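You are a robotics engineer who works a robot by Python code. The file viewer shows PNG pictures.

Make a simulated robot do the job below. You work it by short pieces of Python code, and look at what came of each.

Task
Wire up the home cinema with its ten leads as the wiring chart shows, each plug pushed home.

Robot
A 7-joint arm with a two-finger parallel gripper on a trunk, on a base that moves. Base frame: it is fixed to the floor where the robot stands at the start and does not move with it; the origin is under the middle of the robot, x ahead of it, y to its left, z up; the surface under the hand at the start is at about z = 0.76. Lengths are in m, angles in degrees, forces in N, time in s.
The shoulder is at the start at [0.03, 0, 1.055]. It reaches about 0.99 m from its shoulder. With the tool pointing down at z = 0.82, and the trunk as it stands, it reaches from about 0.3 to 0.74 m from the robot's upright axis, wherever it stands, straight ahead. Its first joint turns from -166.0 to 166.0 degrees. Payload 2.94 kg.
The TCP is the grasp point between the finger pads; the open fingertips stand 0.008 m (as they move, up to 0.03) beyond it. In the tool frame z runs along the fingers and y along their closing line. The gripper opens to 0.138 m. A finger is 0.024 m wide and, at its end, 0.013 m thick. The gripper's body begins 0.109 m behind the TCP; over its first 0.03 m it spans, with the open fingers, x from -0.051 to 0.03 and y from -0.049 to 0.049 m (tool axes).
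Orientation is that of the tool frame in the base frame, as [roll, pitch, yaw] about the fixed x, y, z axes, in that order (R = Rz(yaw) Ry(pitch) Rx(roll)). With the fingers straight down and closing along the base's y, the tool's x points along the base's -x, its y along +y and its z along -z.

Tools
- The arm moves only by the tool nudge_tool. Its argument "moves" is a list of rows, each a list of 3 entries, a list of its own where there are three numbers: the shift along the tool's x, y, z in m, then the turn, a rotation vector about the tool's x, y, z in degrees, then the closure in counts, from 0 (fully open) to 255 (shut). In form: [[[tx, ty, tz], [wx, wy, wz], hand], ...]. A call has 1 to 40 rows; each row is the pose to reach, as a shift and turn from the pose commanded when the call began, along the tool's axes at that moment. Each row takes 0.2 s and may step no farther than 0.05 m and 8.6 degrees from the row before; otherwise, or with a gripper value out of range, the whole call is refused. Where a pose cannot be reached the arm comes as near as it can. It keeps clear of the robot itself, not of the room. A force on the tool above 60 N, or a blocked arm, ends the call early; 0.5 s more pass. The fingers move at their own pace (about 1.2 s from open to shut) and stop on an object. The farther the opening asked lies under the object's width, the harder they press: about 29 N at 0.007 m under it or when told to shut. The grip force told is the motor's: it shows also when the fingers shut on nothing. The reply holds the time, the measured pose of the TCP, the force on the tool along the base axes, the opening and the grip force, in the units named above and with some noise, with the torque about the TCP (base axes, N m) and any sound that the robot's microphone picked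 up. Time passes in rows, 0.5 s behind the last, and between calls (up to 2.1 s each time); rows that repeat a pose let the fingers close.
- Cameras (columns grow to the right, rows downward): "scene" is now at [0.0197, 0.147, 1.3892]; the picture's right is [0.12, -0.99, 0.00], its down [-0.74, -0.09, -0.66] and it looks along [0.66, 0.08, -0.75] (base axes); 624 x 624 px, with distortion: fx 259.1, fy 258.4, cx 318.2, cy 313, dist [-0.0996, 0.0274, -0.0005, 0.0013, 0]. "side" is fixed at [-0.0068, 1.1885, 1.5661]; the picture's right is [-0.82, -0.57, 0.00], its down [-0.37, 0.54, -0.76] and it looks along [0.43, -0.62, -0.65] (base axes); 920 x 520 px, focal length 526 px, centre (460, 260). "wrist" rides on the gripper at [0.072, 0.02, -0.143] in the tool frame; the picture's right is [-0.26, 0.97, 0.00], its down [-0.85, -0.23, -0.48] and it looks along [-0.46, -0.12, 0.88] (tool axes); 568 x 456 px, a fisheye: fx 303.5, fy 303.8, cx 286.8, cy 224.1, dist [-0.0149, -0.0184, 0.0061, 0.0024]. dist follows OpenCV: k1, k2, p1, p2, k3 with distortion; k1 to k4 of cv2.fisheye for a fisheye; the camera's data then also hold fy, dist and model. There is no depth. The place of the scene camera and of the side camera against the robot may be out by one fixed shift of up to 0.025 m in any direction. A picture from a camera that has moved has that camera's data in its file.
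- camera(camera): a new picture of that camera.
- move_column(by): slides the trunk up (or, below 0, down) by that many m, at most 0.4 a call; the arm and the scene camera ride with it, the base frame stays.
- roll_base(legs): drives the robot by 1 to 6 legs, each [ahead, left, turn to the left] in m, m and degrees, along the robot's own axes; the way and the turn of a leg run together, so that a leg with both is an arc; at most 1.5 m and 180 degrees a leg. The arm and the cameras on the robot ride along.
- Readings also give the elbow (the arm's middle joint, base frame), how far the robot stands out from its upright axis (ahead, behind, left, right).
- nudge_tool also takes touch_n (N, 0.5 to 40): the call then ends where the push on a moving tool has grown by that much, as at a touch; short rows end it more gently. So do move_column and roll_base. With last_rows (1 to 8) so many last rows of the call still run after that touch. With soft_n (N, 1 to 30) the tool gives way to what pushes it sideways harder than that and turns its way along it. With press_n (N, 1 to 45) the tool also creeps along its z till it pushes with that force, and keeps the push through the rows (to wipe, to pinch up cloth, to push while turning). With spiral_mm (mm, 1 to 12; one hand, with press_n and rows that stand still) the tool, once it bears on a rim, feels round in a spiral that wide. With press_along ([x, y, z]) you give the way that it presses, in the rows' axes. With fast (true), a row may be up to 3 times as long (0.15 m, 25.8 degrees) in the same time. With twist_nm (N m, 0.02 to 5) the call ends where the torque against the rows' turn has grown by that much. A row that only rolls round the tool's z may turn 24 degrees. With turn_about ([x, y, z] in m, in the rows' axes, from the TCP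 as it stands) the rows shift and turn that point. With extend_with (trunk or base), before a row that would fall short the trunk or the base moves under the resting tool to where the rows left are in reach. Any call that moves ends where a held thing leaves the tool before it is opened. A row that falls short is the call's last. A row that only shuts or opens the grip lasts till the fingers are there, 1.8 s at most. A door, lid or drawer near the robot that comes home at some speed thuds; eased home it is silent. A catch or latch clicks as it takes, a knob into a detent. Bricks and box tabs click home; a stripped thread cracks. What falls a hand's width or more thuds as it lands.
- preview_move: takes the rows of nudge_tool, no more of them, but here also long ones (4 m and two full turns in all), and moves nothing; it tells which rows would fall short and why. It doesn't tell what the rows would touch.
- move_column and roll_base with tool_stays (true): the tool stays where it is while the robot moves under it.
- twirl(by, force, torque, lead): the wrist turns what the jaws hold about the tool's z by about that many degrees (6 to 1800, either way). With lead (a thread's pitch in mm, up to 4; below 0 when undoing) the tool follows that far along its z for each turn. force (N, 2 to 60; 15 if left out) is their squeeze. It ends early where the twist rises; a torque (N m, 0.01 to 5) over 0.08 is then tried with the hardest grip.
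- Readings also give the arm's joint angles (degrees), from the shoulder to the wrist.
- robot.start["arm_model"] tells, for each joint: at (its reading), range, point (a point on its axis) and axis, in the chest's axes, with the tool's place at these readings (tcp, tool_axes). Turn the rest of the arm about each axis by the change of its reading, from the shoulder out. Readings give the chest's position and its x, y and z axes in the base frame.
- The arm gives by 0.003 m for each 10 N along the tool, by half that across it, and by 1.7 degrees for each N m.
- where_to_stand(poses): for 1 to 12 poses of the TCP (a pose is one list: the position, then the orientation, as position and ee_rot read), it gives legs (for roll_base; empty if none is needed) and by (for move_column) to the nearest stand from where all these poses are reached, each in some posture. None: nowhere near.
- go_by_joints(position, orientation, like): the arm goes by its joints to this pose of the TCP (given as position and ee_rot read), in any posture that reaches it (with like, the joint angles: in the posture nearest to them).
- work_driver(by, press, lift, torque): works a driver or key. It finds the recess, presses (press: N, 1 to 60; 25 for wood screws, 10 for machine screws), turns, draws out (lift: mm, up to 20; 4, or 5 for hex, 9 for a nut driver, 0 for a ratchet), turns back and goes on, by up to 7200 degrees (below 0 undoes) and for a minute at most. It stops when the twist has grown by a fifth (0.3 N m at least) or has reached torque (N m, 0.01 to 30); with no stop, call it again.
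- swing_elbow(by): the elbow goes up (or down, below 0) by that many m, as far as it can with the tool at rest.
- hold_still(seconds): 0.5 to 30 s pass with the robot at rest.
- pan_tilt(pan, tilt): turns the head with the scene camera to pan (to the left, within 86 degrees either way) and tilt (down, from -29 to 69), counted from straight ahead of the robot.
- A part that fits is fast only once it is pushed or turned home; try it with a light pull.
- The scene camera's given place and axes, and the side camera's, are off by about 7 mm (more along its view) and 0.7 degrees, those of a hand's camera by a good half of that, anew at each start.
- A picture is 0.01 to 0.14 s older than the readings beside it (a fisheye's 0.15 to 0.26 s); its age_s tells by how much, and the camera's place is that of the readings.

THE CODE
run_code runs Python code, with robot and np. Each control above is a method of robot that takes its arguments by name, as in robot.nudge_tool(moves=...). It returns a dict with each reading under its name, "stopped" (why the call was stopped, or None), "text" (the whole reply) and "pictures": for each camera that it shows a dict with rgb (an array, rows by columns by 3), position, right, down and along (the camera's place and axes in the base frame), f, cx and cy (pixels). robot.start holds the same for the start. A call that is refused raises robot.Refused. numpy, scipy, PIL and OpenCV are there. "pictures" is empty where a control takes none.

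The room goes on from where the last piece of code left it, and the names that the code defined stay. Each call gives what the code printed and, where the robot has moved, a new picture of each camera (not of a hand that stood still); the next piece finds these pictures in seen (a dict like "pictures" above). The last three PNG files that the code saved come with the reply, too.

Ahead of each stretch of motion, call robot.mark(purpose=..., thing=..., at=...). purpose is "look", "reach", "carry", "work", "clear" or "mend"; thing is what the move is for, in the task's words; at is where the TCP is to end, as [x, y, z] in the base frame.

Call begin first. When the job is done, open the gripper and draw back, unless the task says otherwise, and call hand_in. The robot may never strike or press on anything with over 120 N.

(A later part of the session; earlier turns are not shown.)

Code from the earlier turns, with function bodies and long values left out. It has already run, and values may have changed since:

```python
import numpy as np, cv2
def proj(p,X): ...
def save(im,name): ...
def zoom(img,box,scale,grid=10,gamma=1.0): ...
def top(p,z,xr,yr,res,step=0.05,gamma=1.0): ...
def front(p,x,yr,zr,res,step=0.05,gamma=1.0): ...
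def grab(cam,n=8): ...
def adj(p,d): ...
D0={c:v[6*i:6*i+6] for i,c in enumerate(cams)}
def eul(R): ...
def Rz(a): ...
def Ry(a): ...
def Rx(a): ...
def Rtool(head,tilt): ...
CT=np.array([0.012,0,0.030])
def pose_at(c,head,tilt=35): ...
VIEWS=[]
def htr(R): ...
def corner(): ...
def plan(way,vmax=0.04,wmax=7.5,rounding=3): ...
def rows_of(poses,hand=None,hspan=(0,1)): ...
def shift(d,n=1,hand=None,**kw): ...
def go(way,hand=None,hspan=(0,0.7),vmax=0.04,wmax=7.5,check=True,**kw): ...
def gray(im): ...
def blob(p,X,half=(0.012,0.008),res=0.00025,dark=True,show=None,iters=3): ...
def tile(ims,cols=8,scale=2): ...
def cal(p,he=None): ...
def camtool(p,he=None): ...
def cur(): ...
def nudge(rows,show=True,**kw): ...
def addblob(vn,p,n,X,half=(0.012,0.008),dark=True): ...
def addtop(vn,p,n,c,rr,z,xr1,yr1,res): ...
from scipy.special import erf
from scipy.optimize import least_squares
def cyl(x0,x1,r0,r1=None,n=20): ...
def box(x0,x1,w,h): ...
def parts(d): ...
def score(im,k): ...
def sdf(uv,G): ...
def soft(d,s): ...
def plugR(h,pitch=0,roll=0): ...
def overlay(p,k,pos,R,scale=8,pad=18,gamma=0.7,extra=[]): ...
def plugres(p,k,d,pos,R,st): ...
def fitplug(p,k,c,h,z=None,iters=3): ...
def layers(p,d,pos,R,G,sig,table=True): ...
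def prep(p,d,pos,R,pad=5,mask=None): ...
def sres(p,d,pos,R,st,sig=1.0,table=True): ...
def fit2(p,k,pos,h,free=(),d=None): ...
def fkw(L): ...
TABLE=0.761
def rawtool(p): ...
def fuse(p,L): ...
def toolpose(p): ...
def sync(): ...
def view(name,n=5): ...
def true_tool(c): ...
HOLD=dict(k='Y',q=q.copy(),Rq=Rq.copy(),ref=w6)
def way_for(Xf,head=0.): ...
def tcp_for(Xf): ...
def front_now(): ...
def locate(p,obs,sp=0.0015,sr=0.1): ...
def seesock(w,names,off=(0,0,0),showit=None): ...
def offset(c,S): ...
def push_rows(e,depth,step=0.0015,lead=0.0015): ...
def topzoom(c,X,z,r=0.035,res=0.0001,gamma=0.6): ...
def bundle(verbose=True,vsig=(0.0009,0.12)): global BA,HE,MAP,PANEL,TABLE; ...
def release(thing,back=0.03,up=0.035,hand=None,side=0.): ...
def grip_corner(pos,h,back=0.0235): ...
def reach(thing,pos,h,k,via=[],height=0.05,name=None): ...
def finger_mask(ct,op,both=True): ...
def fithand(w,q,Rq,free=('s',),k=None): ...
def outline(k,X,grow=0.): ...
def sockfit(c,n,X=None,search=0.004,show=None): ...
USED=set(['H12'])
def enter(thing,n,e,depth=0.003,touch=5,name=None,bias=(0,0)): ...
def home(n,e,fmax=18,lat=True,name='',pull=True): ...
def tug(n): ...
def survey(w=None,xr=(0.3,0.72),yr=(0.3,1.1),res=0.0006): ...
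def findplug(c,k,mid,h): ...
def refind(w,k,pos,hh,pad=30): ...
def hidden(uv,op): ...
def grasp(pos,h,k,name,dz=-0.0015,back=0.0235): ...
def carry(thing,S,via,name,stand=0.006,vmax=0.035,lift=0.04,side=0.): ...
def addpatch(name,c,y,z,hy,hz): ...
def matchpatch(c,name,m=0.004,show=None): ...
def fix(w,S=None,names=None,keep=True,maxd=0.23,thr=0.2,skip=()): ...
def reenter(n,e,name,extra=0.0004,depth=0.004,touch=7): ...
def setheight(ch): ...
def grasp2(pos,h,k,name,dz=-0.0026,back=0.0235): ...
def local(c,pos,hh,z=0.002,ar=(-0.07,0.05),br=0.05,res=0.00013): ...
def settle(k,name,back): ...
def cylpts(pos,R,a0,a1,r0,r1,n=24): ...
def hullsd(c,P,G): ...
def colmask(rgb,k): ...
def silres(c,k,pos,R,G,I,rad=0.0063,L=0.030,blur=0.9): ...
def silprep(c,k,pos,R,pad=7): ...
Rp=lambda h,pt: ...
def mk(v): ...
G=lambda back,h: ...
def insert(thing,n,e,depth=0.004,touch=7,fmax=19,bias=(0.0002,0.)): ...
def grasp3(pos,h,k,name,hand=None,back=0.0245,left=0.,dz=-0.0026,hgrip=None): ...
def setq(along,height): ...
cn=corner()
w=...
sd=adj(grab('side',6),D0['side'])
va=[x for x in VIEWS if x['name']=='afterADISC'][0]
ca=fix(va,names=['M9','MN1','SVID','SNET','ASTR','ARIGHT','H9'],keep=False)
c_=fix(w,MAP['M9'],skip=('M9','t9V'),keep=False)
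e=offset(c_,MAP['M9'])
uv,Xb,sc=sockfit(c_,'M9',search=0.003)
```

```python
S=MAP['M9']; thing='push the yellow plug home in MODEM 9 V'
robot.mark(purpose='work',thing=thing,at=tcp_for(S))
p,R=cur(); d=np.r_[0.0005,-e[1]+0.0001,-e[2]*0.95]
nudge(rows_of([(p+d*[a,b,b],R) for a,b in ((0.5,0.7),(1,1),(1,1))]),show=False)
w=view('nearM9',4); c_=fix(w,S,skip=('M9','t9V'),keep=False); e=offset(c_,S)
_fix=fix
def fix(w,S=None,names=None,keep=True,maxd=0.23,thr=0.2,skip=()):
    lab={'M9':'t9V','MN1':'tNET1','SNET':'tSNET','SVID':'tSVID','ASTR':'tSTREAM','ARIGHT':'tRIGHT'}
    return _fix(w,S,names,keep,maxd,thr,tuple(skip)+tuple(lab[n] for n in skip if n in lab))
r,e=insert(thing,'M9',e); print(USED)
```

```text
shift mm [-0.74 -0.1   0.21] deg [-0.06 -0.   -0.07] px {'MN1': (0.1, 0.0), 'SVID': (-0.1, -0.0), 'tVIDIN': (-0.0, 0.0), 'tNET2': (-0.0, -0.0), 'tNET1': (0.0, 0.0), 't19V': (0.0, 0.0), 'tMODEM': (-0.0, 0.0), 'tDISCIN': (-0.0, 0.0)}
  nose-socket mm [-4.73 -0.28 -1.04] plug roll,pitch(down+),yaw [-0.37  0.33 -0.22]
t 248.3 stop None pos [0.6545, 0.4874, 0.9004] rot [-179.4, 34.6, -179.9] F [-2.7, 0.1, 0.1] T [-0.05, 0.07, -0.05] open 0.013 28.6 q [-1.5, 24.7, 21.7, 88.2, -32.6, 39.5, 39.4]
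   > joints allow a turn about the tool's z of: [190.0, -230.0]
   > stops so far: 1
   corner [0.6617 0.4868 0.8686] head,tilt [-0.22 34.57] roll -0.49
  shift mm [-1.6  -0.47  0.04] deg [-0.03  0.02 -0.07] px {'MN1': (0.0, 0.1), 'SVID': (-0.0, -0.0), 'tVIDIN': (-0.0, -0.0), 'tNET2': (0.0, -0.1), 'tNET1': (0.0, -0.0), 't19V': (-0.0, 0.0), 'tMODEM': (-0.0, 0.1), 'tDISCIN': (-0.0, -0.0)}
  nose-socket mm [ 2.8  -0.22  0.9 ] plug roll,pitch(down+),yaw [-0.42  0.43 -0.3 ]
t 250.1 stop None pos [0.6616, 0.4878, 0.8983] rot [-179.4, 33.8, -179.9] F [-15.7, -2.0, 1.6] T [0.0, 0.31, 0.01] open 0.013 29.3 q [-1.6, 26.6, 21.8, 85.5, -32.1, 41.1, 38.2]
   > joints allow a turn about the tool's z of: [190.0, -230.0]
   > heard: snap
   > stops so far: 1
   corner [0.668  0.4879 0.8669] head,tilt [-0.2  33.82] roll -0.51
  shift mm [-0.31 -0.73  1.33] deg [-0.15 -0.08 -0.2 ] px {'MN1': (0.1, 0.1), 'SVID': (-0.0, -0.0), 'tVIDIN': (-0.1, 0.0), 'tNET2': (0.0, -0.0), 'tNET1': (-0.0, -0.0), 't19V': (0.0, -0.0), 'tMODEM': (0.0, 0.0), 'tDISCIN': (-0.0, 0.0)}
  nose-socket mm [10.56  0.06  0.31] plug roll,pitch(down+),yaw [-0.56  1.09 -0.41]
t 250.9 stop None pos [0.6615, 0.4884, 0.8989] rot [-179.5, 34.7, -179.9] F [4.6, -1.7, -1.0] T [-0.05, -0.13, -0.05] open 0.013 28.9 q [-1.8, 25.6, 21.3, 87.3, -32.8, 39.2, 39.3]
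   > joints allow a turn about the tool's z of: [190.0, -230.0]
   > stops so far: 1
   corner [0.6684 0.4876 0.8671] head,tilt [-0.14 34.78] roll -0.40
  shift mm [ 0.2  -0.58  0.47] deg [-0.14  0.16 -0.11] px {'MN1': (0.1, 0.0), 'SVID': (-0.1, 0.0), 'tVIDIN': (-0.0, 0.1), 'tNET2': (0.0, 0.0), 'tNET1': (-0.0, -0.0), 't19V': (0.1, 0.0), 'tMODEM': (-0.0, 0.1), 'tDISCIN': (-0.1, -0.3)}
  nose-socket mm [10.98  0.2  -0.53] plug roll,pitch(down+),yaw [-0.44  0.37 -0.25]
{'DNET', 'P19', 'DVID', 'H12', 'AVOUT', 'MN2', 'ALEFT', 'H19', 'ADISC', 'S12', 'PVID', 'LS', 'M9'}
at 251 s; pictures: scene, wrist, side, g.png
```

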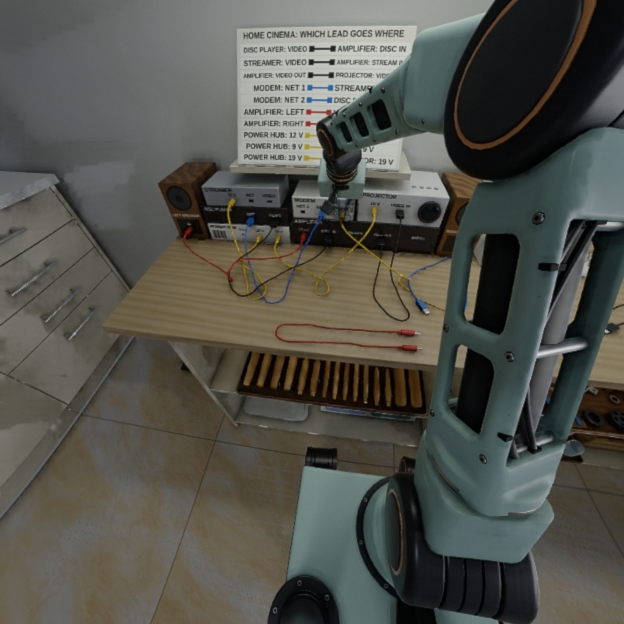

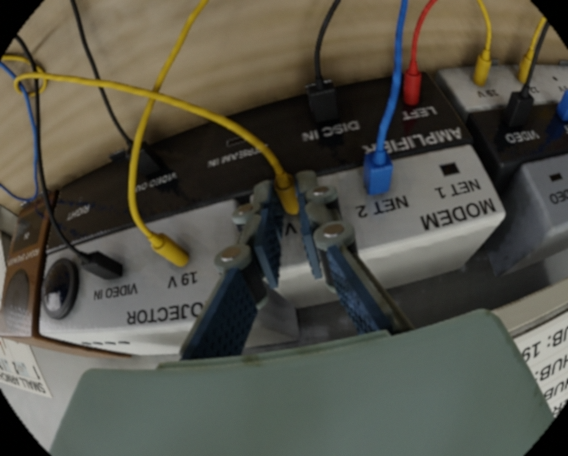

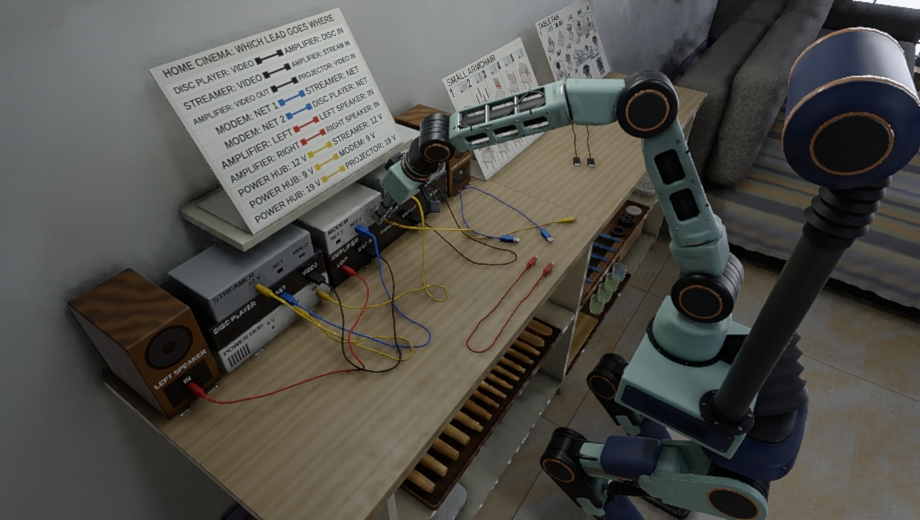

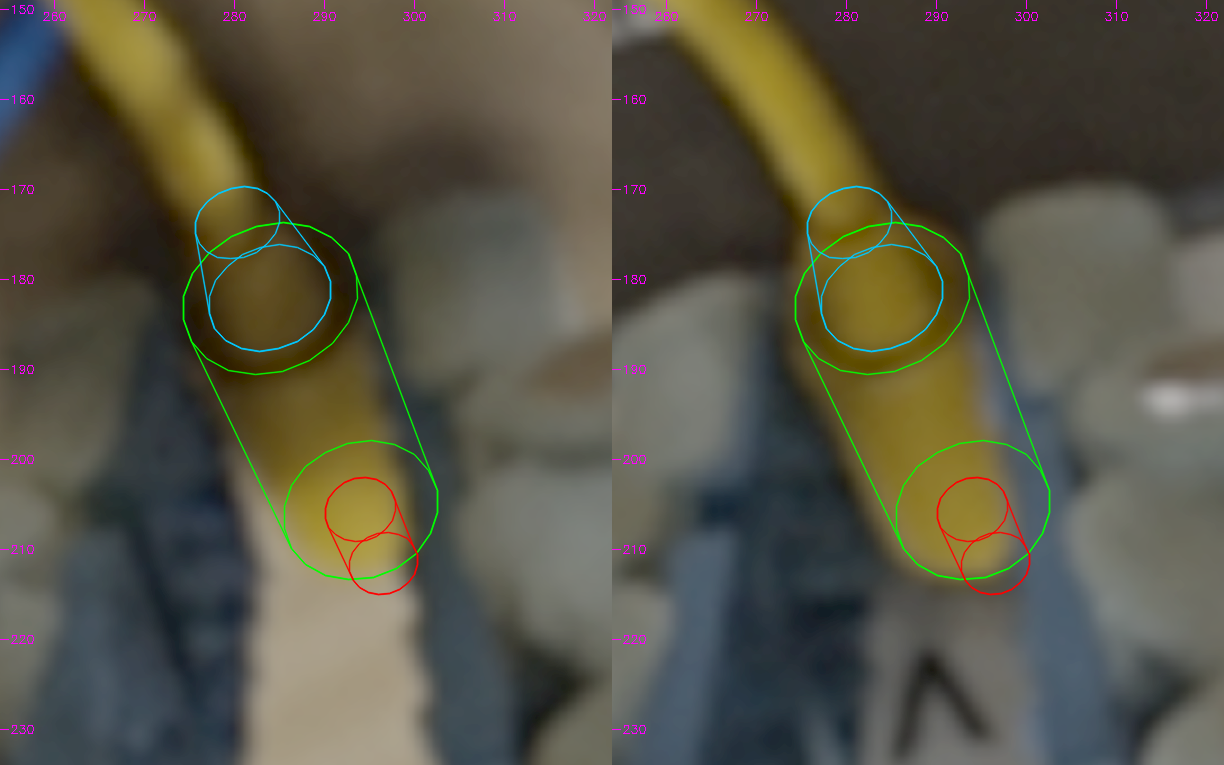

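```python
sd=adj(grab('side',10),D0['side']); scn=adj(grab('scene',10),D0['scene'])
save(zoom(sd['rgb'],(445,200,585,270),10,10,0.7),'a.png')
save(zoom(scn['rgb'],(370,255,455,325),14,10,0.7),'b.png')
w=view('atM9',8); save(zoom(w['rgb'],(0,30,90,130),9,10,0.7),'c.png')
```

```text
at 251 s; pictures: a.png, b.png, c.png
```

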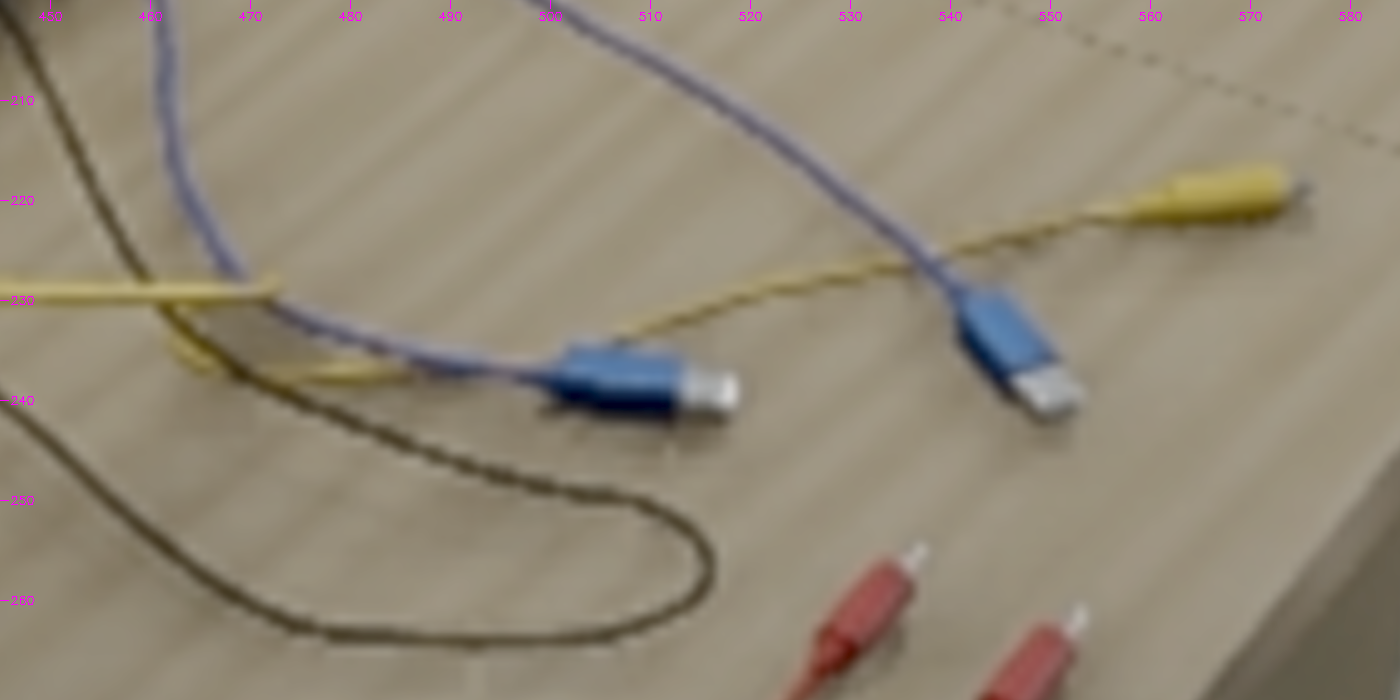

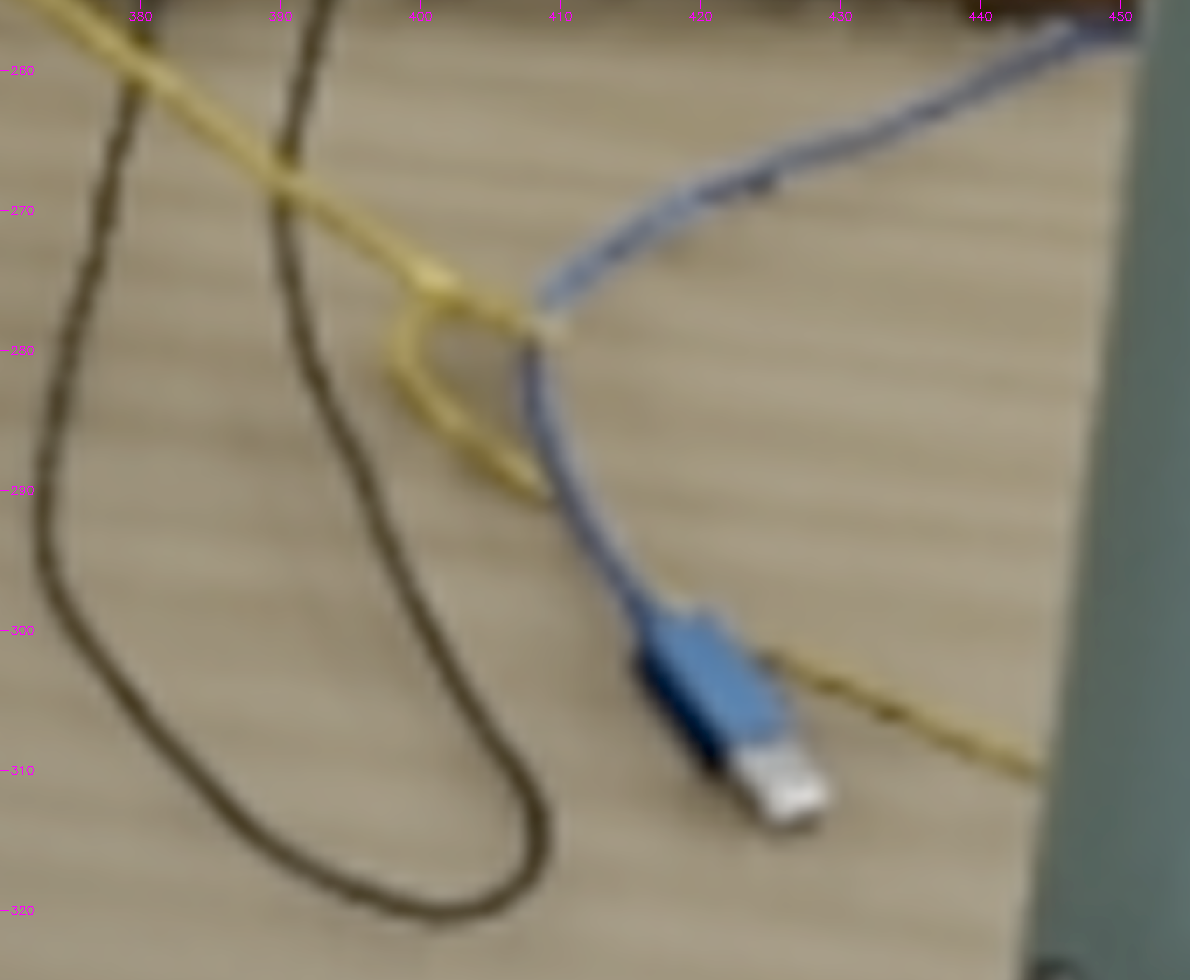

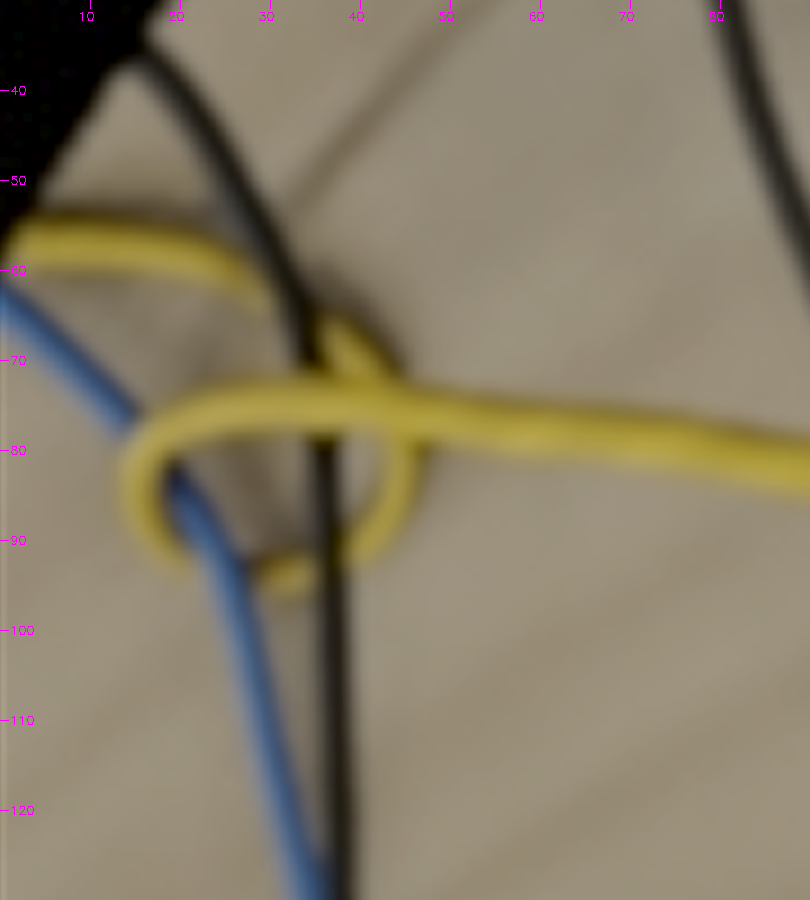

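```python
def boxpts(pos,R,a0,a1,w_,h_): return np.array([pos+R@[a,b*w_/2,c*h_/2] for a in (a0,a1) for b in (-1,1) for c in (-1,1)])
def Rfull(h,pt,ro): return Rz(h)@Ry(pt)@Rx(ro)
def bodyB(pos,R): return [boxpts(pos,R,-0.0285,0,0.0146,0.013),cylpts(pos,R,-0.0375,-0.0285,0.0028,0.0042,12)]
def bluemap(c):
    f=c['rgb'].astype(float)+6; return (f[...,2]-f[...,0])/(f[...,2]+f[...,0])
def prepB(c,pos,R,pad=5):
    P=np.vstack(bodyB(pos,R)); U=proj(c,P); x0,y0=(U.min(0)-pad).astype(int); x1,y1=(U.max(0)+pad+1).astype(int)
    G=np.stack(np.meshgrid(np.arange(x0,x1),np.arange(y0,y1)),-1).reshape(-1,2)
    ok=(hullsd(c,P,G)<pad)&(hullsd(c,cylpts(pos,R,-0.07,-0.041,0.005,0.005),G)>0); G=G[ok]
    return G.astype(float),np.clip(bluemap(c)[G[:,1],G[:,0]],-0.1,0.3)
def resB(c,pos,R,G,I,blur=0.9):
    sdm=np.minimum(*[hullsd(c,P,G) for P in bodyB(pos,R)]); m=0.5*(1-erf(sdm/blur/1.414))
    ns=0.5*(1-erf(hullsd(c,boxpts(pos,R,0,0.014,0.0117,0.008),G)/blur/1.414))
    A=np.c_[np.ones(len(G)),m,ns*m,ns*(1-m)]; co=np.linalg.lstsq(A,I,rcond=None)[0]; return (A@co-I)/0.4
def drawB(c,pos,R,scale=12,pad=12):
    return overlay(c,'B',pos,R,scale,pad)
# B2b and Y2b lie flat: use them to align the scene camera with the side camera
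pB2b,hB2b=findplug(sd,'B',np.array([0.40,0.192]),140)
pr_s,_=findplug(sd,'R',np.array([0.3765,0.305]),-90); pr_c,_=findplug(scn,'R',np.array([0.3765,0.305]),-90)
dsc=pr_s-pr_c; print(dsc); scn2=adj(scn,np.r_[dsc,0,0,0])
def poseB(v):
    R=Rfull(*v[2:5]); p=np.r_[v[:2],0.]; zmin=min(boxpts(p,R,-0.0285,0,0.0146,0.013)[:,2].min(),boxpts(p,R,0,0.014,0.0117,0.008)[:,2].min()); p[2]=TABLE-zmin; return p,R
for ro in (-30,0,30):
    v=np.array([0.453,0.257,-158,8,ro]); 
    for it in range(2):
        D=[(c,)+prepB(c,*poseB(v)) for c in (sd,scn2)]
        s=least_squares(lambda u:np.concatenate([resB(c,*poseB(u),G,I) for c,G,I in D]),v,x_scale=[1e-3,1e-3,3,3,6],diff_step=None); v=s.x
    print(v,(s.fun**2).mean())
vB=v
save(np.hstack([cv2.resize(drawB(c,*poseB(vB)),(700,600)) for c in (sd,scn2)]),'a.png')
```

```text
plug B [0.3777 0.2139 0.7667] 142.7 rms 11.6
  plug R [0.3766 0.2953 0.7662] -84.9 rms 7.4
  plug R [0.3703 0.2927 0.7662] -89.8 rms 6.3
[0.0063 0.0026 0.    ]
[   0.4542    0.2621 -155.9469    0.      -25.9135] 0.016791763104376807
[   0.4546    0.2618 -155.0003    0.      -25.0859] 0.016579938701523387
[   0.4531    0.2617 -155.4041   -0.       33.0584] 0.0176906599354481
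at 251 s; pictures: a.png
```

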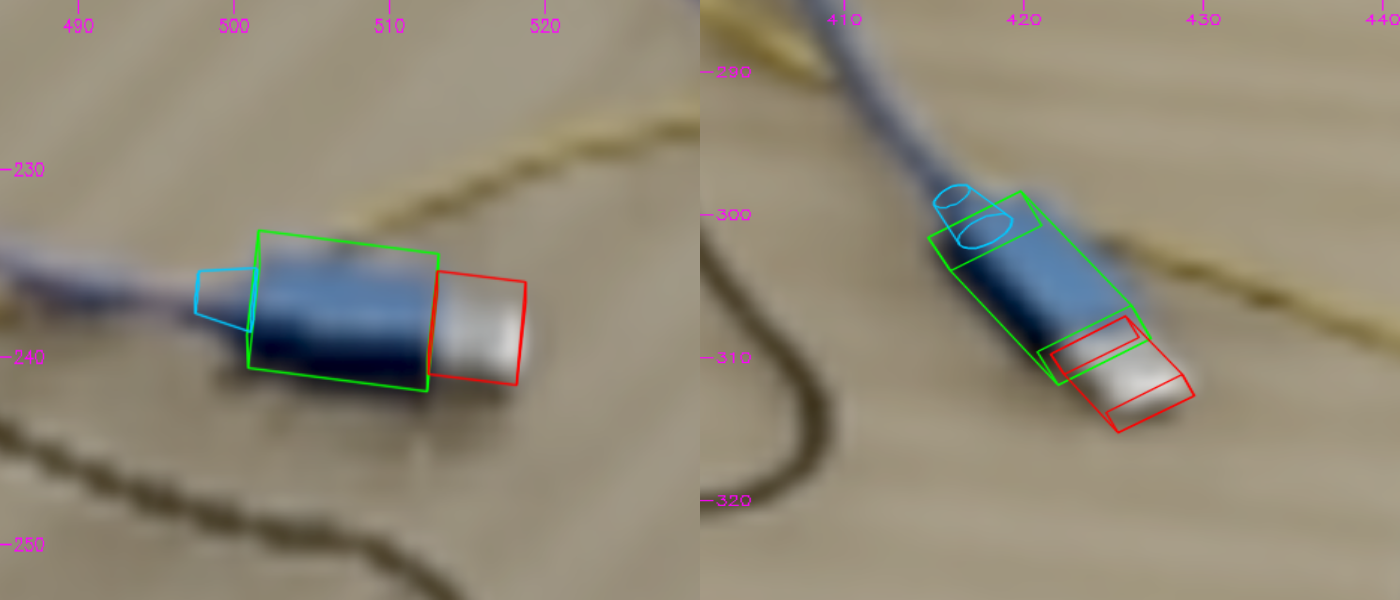

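```python
pos=np.array([0.4545,0.262,TABLE+0.0065]); hh=-154.
r=release('yellow plug in MODEM 9 V',back=0.03,up=0.03)
g=grip_corner(pos,hh,0.0255); g0=grip_corner(pos,hh,0.012)
robot.mark(purpose='reach',thing='plug of the blue lead (NET 1)',at=[float(x) for x in pose_at([g[0],g[1],TABLE],hh,25)[0]])
go([(0.565,0.43,0.925,-35,32),(0.485,0.31,0.885,-110,26),(g0[0],g0[1],TABLE+0.048,hh,25)],210)
w=view('preB2a'); pos,hh=refind(w,'B',pos,hh,45)
save(local(cal(w),pos,hh,0.002),'b.png')
```

```text
t 252.6 stop None pos [0.6285, 0.4867, 0.9299] rot [179.9, 35.1, 179.7] F [0.3, -0.2, -0.3] T [0.01, 0.05, 0.02] open 0.0256 0.0 q [-0.4, 19.2, 22.7, 91.4, -29.5, 40.7, 38.0]
   > joints allow a turn about the tool's z of: [190.0, -230.0]
   > stops so far: 1
   corner [0.6359 0.4865 0.8985] head,tilt [-0.29 35.03] roll 0.09
t 257.7 stop None pos [0.4655, 0.2689, 0.8394] rot [-179.7, 25.4, 25.9] F [-0.5, 0.0, -1.0] T [0.02, -0.02, -0.03] open 0.0247 0.1 q [-2.5, 32.8, -6.2, 80.1, -8.4, 89.8, 152.9]
   > joints allow a turn about the tool's z of: [20.0, -360.0]
   > stops so far: 1
   corner [0.4645 0.2688 0.8081] head,tilt [-154.16   25.41] roll -0.21
  plug B [0.4558 0.2617 0.7667] -156.2 rms 7.1
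at 258 s; pictures: scene, wrist, side, a.png, b.png
```

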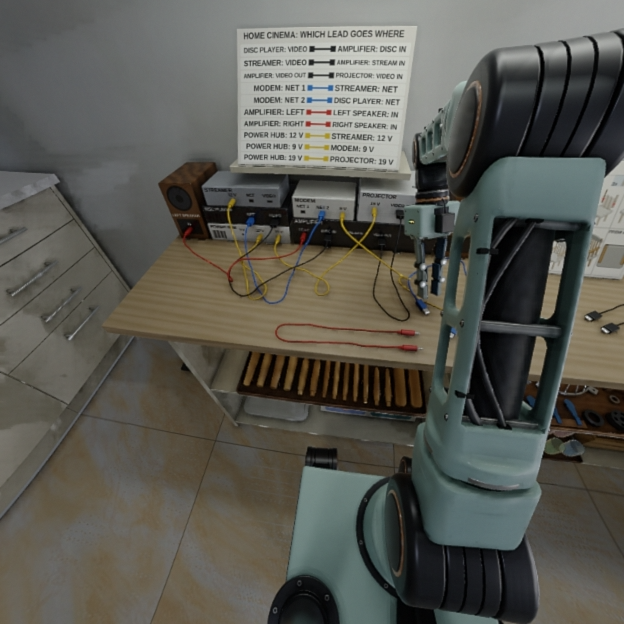

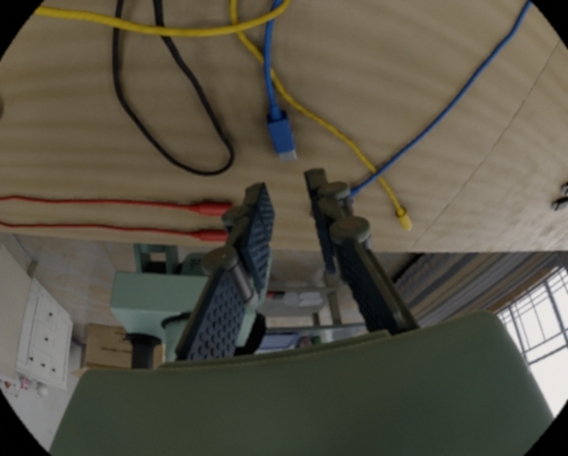

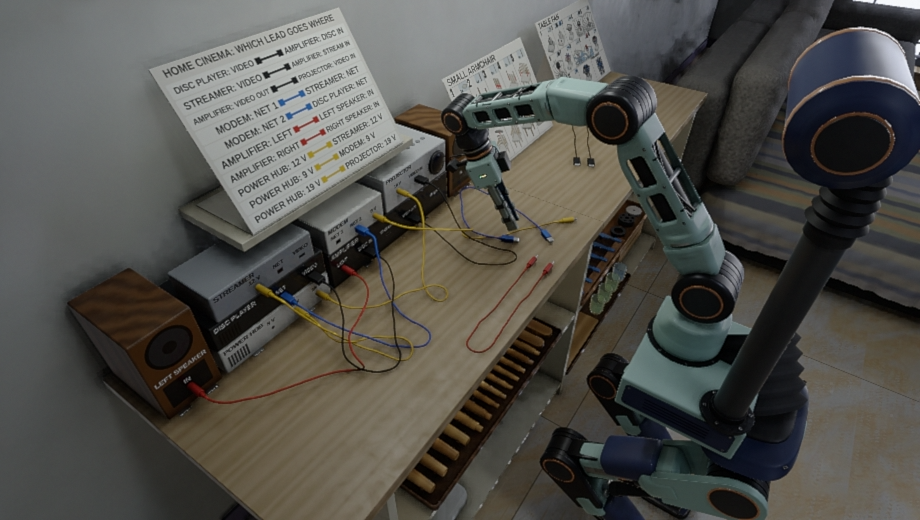

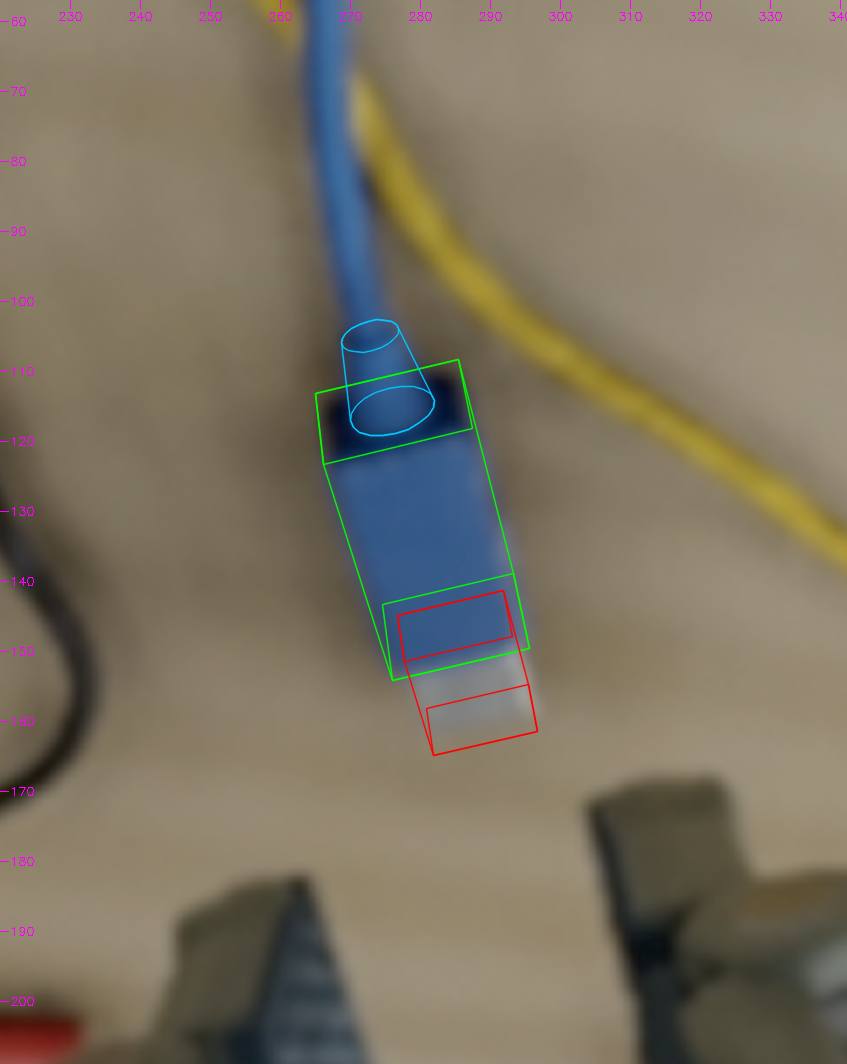

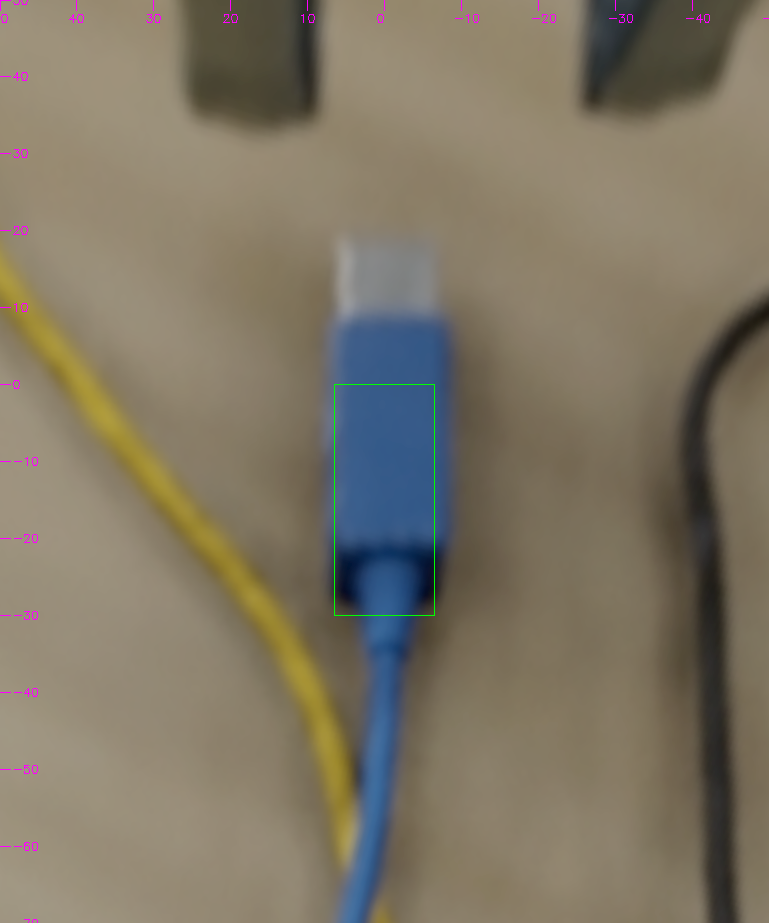

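```python
G=lambda back,h,l=-0.0005:(*(grip_corner(pos,hh,back)+Rz(hh)[:,1]*l)[:2],TABLE+h,hh,25)
poses=plan([G(0.011,0.02),G(0.011,0.003)],0.016,ease=False)
poses+=[pose_at(G(b,h)[:3],hh,25) for b,h in ((0.012,0.0005),(0.016,0.0),(0.022,0.0),(0.0255,-0.0005),(0.0258,-0.0018),(0.0258,-0.0026))]
rows=rows_of(poses)
for r_ in rows: r_[2]=214
rows.append([rows[-1][0],rows[-1][1],255])
r=nudge(rows); w=settle('B','gB2a',0.0255)
```

```text
t 260.5 stop None pos [0.4816, 0.2739, 0.7902] rot [179.9, 24.6, 23.8] F [-0.5, 0.4, 3.2] T [0.07, 0.04, -0.01] open 0.0153 28.9 q [-2.8, 37.8, -6.7, 79.9, -6.9, 84.7, 155.1]
   > joints allow a turn about the tool's z of: [20.0, -360.0]
   > stops so far: 1
   corner [0.4807 0.2731 0.7587] head,tilt [-156.04   24.68] roll 0.06
  in hand {'s': np.float64(-2.01)} rms 11.8
  corner is 23.5 mm behind the front
  axis height 7.2 -> 7.3
at 261 s; pictures: scene, wrist, side, g.png
```

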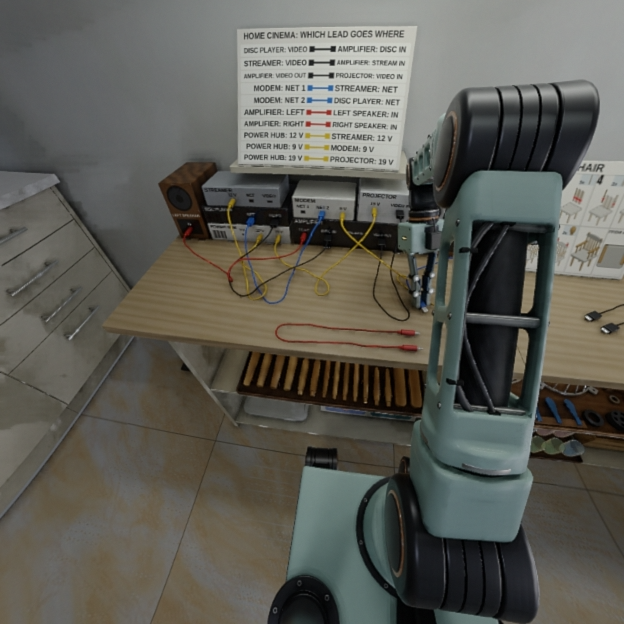

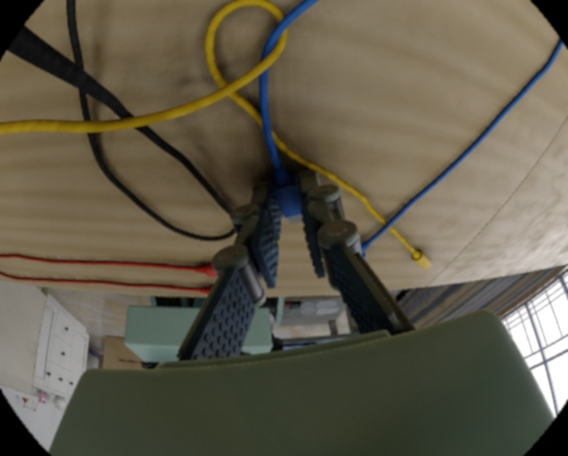

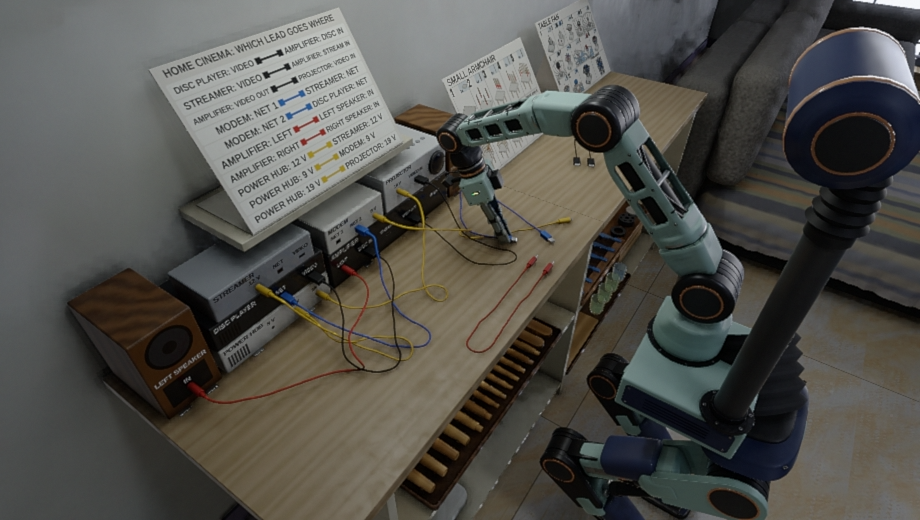

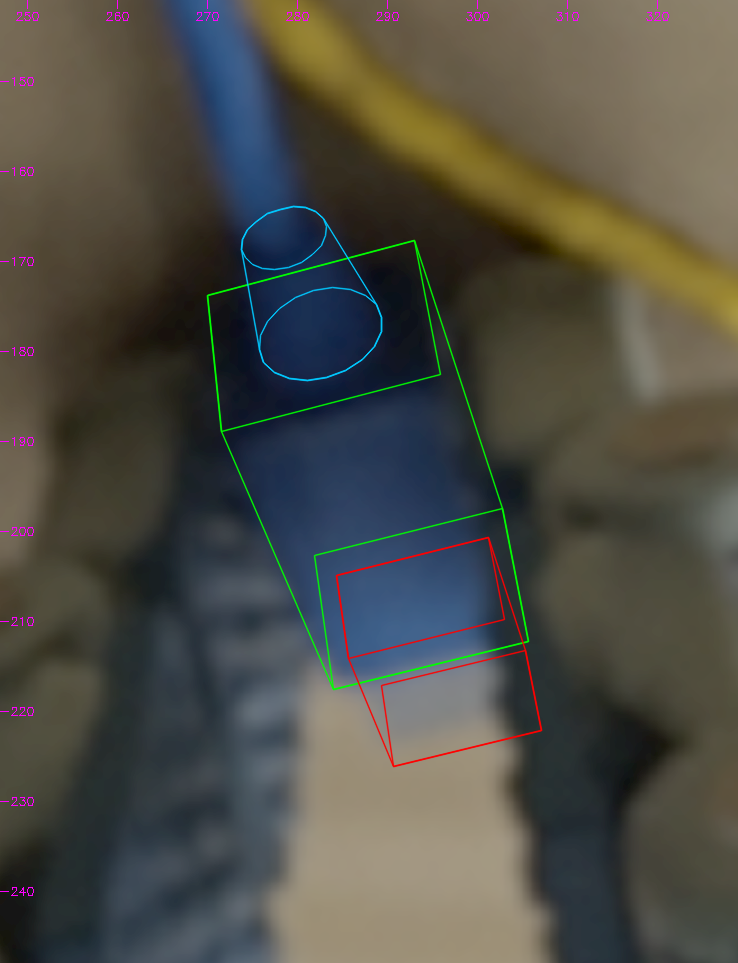

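```python
print([v['name'] for v in VIEWS])
ims=[]
for v in VIEWS:
    if 'B1' in v['name'] or 'B2a' in v['name']:
        ims.append(v)
print([v['name'] for v in ims])
out=[]
for v in ims:
    c=cal(v); t,R=toolpose(v); cn=t+R@CT; h=htr(R)[0]
    g=cn+Rz(h)[:,0]*0.0235
    if cn[2]<TABLE+0.08:
        if 'B2a' in v['name']: g=pos
        out.append(local(c,g,h,0.013,ar=(-0.045,0.025),br=0.018,res=0.00012))
save(np.hstack(out),'a.png')
```

```text
['start', 'stand1', 'stand1low', 'preY1b', 'atY1b', 'touchY1b', 'gripY1b', 'preH12', 'preH12b', 'inH12', 'inH12b', 'inH12c', 'pullH12', 'pullH12b', 'outH12', 'preY1a', 'gripY1a', 'preS12', 'inS12', 'homeS12', 'tugS12', 'outS12', 'preB1a', 'gripB1a', 'preDNET', 'inDNET', 'homeDNET', 'tugDNET', 'outDNET', 'preB1b', 'gripB1b', 'preMN2', 'inMN2', 'homeMN2', 'tugMN2', 'outMN2', 'preR1a', 'gripR1a', 'preLS', 'inLS', 'homeLS', 'tugLS', 'outLS', 'stand2', 'preK2a', 'gripK2a', 'preAVOUT', 'inAVOUT', 'inAVOUTb', 'homeAVOUT', 'tugAVOUT', 'outAVOUT', 'preK2b', 'gripK2b', 'prePVID', 'nearPVID', 'inPVID', 'homePVID', 'tugPVID', 'outPVID', 'preY3a', 'gripY3a', 'preP19', 'nearP19', 'inP19', 'homeP19', 'tugP19', 'preY3b', 'sweepY3b', 'gY3b', 'preH19b', 'inH19', 'homeH19', 'tugH19', 'preloop', 'pinchloop', 'laidloop', 'afterloop', 'shed', 'preK1a', 'gK1a', 'preDVID', 'nearDVID', 'inDVID', 'homeDVID', 'tugDVID', 'preR1b', 'gR1b', 'preALEFT', 'nearALEFT', 'inALEFT', 'homeALEFT', 'tugALEFT', 'preK1b', 'gK1b', 'preADISC', 'nearADISC', 'inADISC', 'homeADISC', 'tugADISC', 'afterADISC', 'preY2a', 'gY2a', 'preM9', 'nearM9', 'inM9', 'homeM9', 'tugM9', 'atM9', 'preB2a', 'gB2a']
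['preB1a', 'gripB1a', 'preB1b', 'gripB1b', 'preB2a', 'gB2a']
at 261 s; pictures: a.png
```

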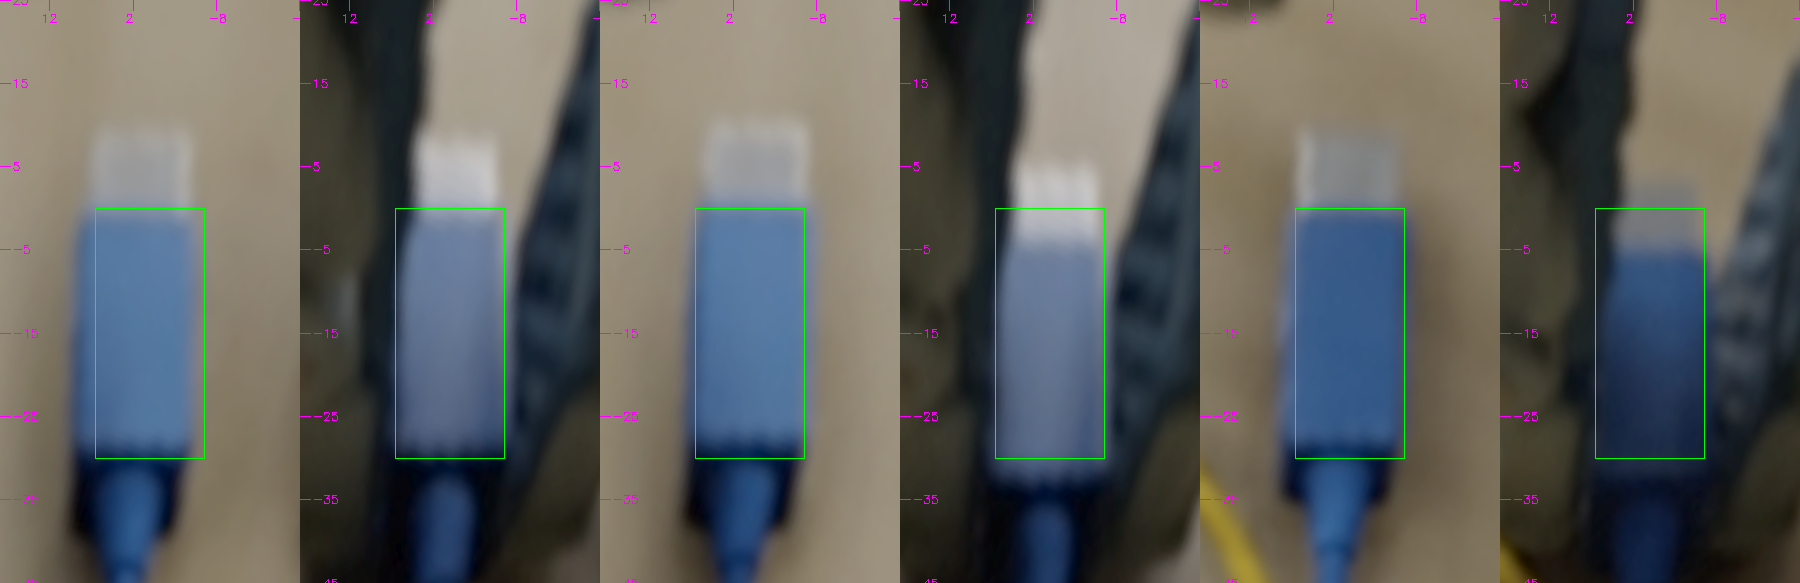

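```python
from scipy.ndimage import map_coordinates
wB=view('gB2a2',12)
def profile(v,tilt,h=0.0143,ar=(-0.02,0.05)):
    c=camtool(v); Rq=Rtool(0,tilt).T; a=np.arange(ar[0],ar[1],0.0001); out=[]
    for b in (-0.002,-0.001,0,0.001,0.002):
        P=CT+np.outer(a,Rq[:,0])+Rq[:,2]*h+[0,b,0]; U=proj(c,P)
        out.append(np.stack([map_coordinates(v['rgb'][...,i].astype(float),[U[:,1],U[:,0]],order=3) for i in range(3)],1))
    return a,np.mean(out,0),(c['position']-CT)@Rq
def plotprof(items):
    im=np.full((330*len(items),1420,3),255,np.uint8)
    for j,(nm,a,Pf) in enumerate(items):
        y0=330*j+310
        for x in np.arange(-20,51,5):
            u=int((x+20)*20)+10; cv2.line(im,(u,y0-290),(u,y0),(220,220,220),1); cv2.putText(im,str(x),(u-8,y0+14),0,0.45,(0,0,0),1)
        for i,col in enumerate(((255,0,0),(0,160,0),(0,0,255))):
            pts=np.c_[(a*1e3+20)*20+10,y0-290*(np.clip(Pf[:,i],0,255)/255)**0.7].astype(np.int32); cv2.polylines(im,[pts],False,col,1)
        cv2.putText(im,nm,(20,y0-270),0,0.6,(0,0,0),1)
    return im
VV={v['name']:v for v in VIEWS}; items=[]
for nm,tl in (('gripB1a',35),('gripB1b',35),('gB2a2',24.7)):
    t_=htr(toolpose(VV[nm])[1])[1]; a,Pf,cp=profile(VV[nm],t_); items.append((nm,a,Pf)); print(nm,t_,cp)
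save(plotprof(items),'a.png')
```

```text
gripB1a 35.015289979649964 [-0.1515  0.0194  0.1115]
gripB1b 34.97268506945233 [-0.1515  0.0194  0.1116]
gB2a2 24.68344357712169 [-0.1291  0.0194  0.1369]
at 261 s; pictures: a.png
```

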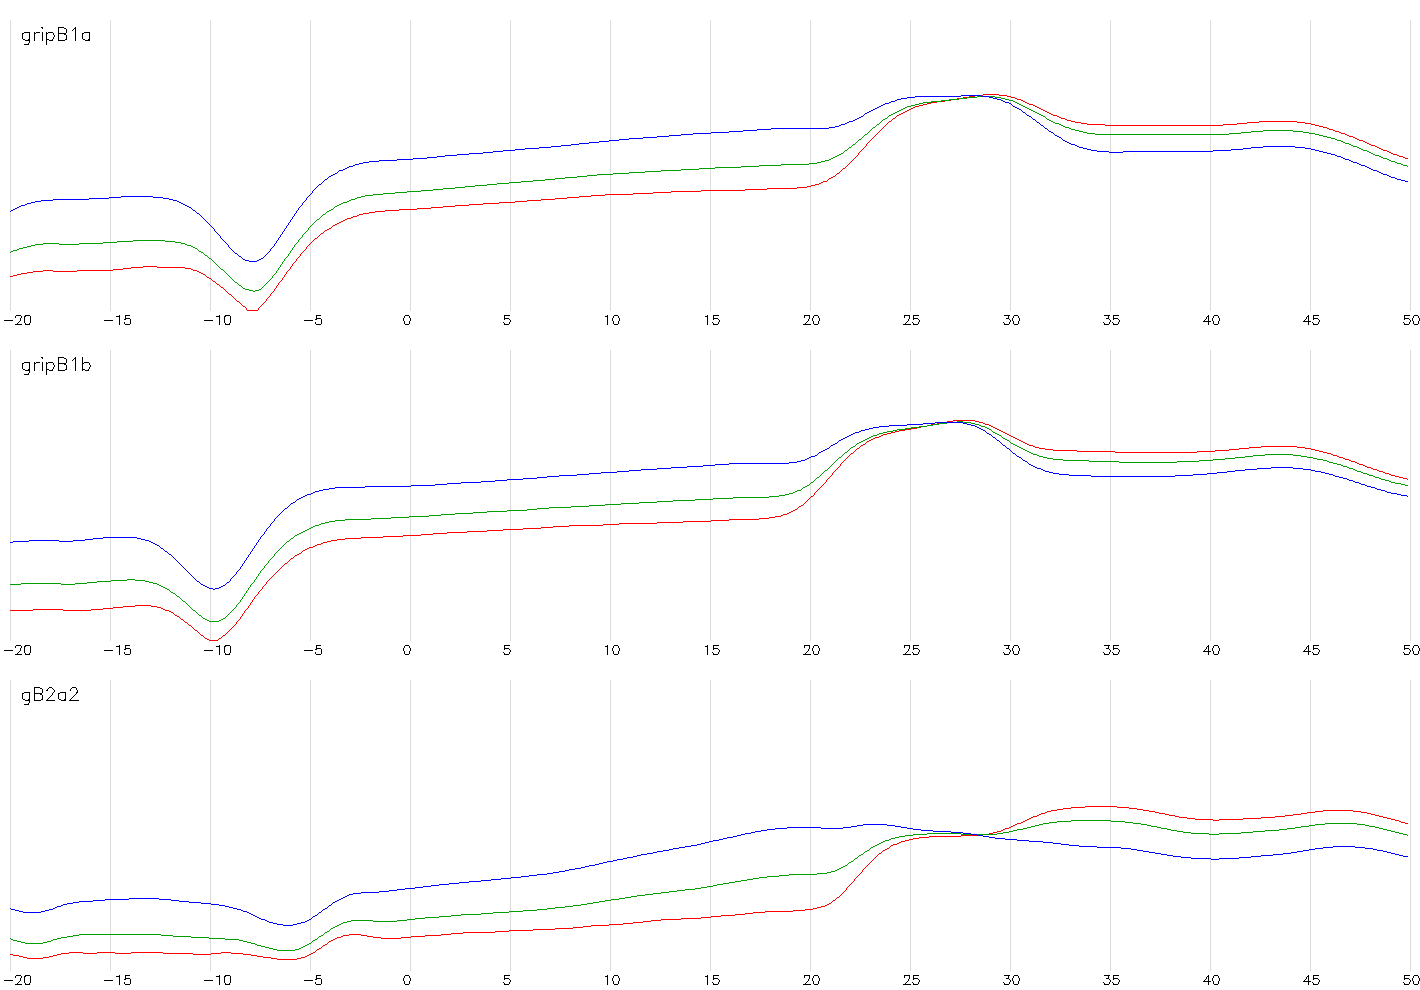

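```python
p,R=cur(); h_,t_=htr(R); Rl=R.T@Rz(h_)
HOLD['Rq']=R.T@Rfull(h_,3.5,0); q=CT+Rl@[0.0225,0,0.0077]; q[1]=0; HOLD['q']=q; HOLD['ref']=wB
cn=corner()
w=carry('blue plug to MODEM NET 1',MAP['MN1'],[(cn[0]-0.012,cn[1]-0.003,0.81,-154,25),(0.455,0.30,0.875,-115,26),(0.48,0.43,0.905,-55,28),(0.54,0.565,0.90,-12,28),(0.585,0.60,0.88,0,28)],'preMN1',lift=0)
c_=fix(w,MAP['MN1'],skip=('MN1',)); e=offset(c_,MAP['MN1'])
sd=adj(grab('side',6),D0['side']); save(top(sd,TABLE+0.005,(0.3,0.70),(-0.05,0.65),0.0005,0.05,0.7),'a.png')
```

```text
t 266.3 stop None pos [0.6476, 0.5985, 0.8956] rot [-179.9, 28.2, -179.9] F [-0.4, 0.8, -1.3] T [-0.02, 0.02, 0.03] open 0.0153 29.2 q [-13.4, 34.5, 22.9, 71.3, -33.0, 55.0, 44.4]
   > joints allow a turn about the tool's z of: [170.0, -230.0]
   > stops so far: 1
   corner [0.6508 0.5985 0.8626] head,tilt [ 0.06 28.2 ] roll -0.12
  nose-socket mm [-6.23 -1.96 -3.19] plug roll,pitch(down+),yaw [-0.19 -0.02  0.06]
  shift mm [-3.12 -0.01  0.98] deg [ 0.05  0.03 -0.05] px {'H9': (0.1, -0.0), 'SNET': (-0.0, -0.1), 'SVID': (0.1, -0.0), 't9V': (-0.0, 0.0), 'tSNET': (-0.1, 0.1)}
  nose-socket mm [-9.42 -2.03 -2.29] plug roll,pitch(down+),yaw [-0.14  0.01  0.01]
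at 266 s; pictures: scene, wrist, side, f.png, g.png, a.png
```

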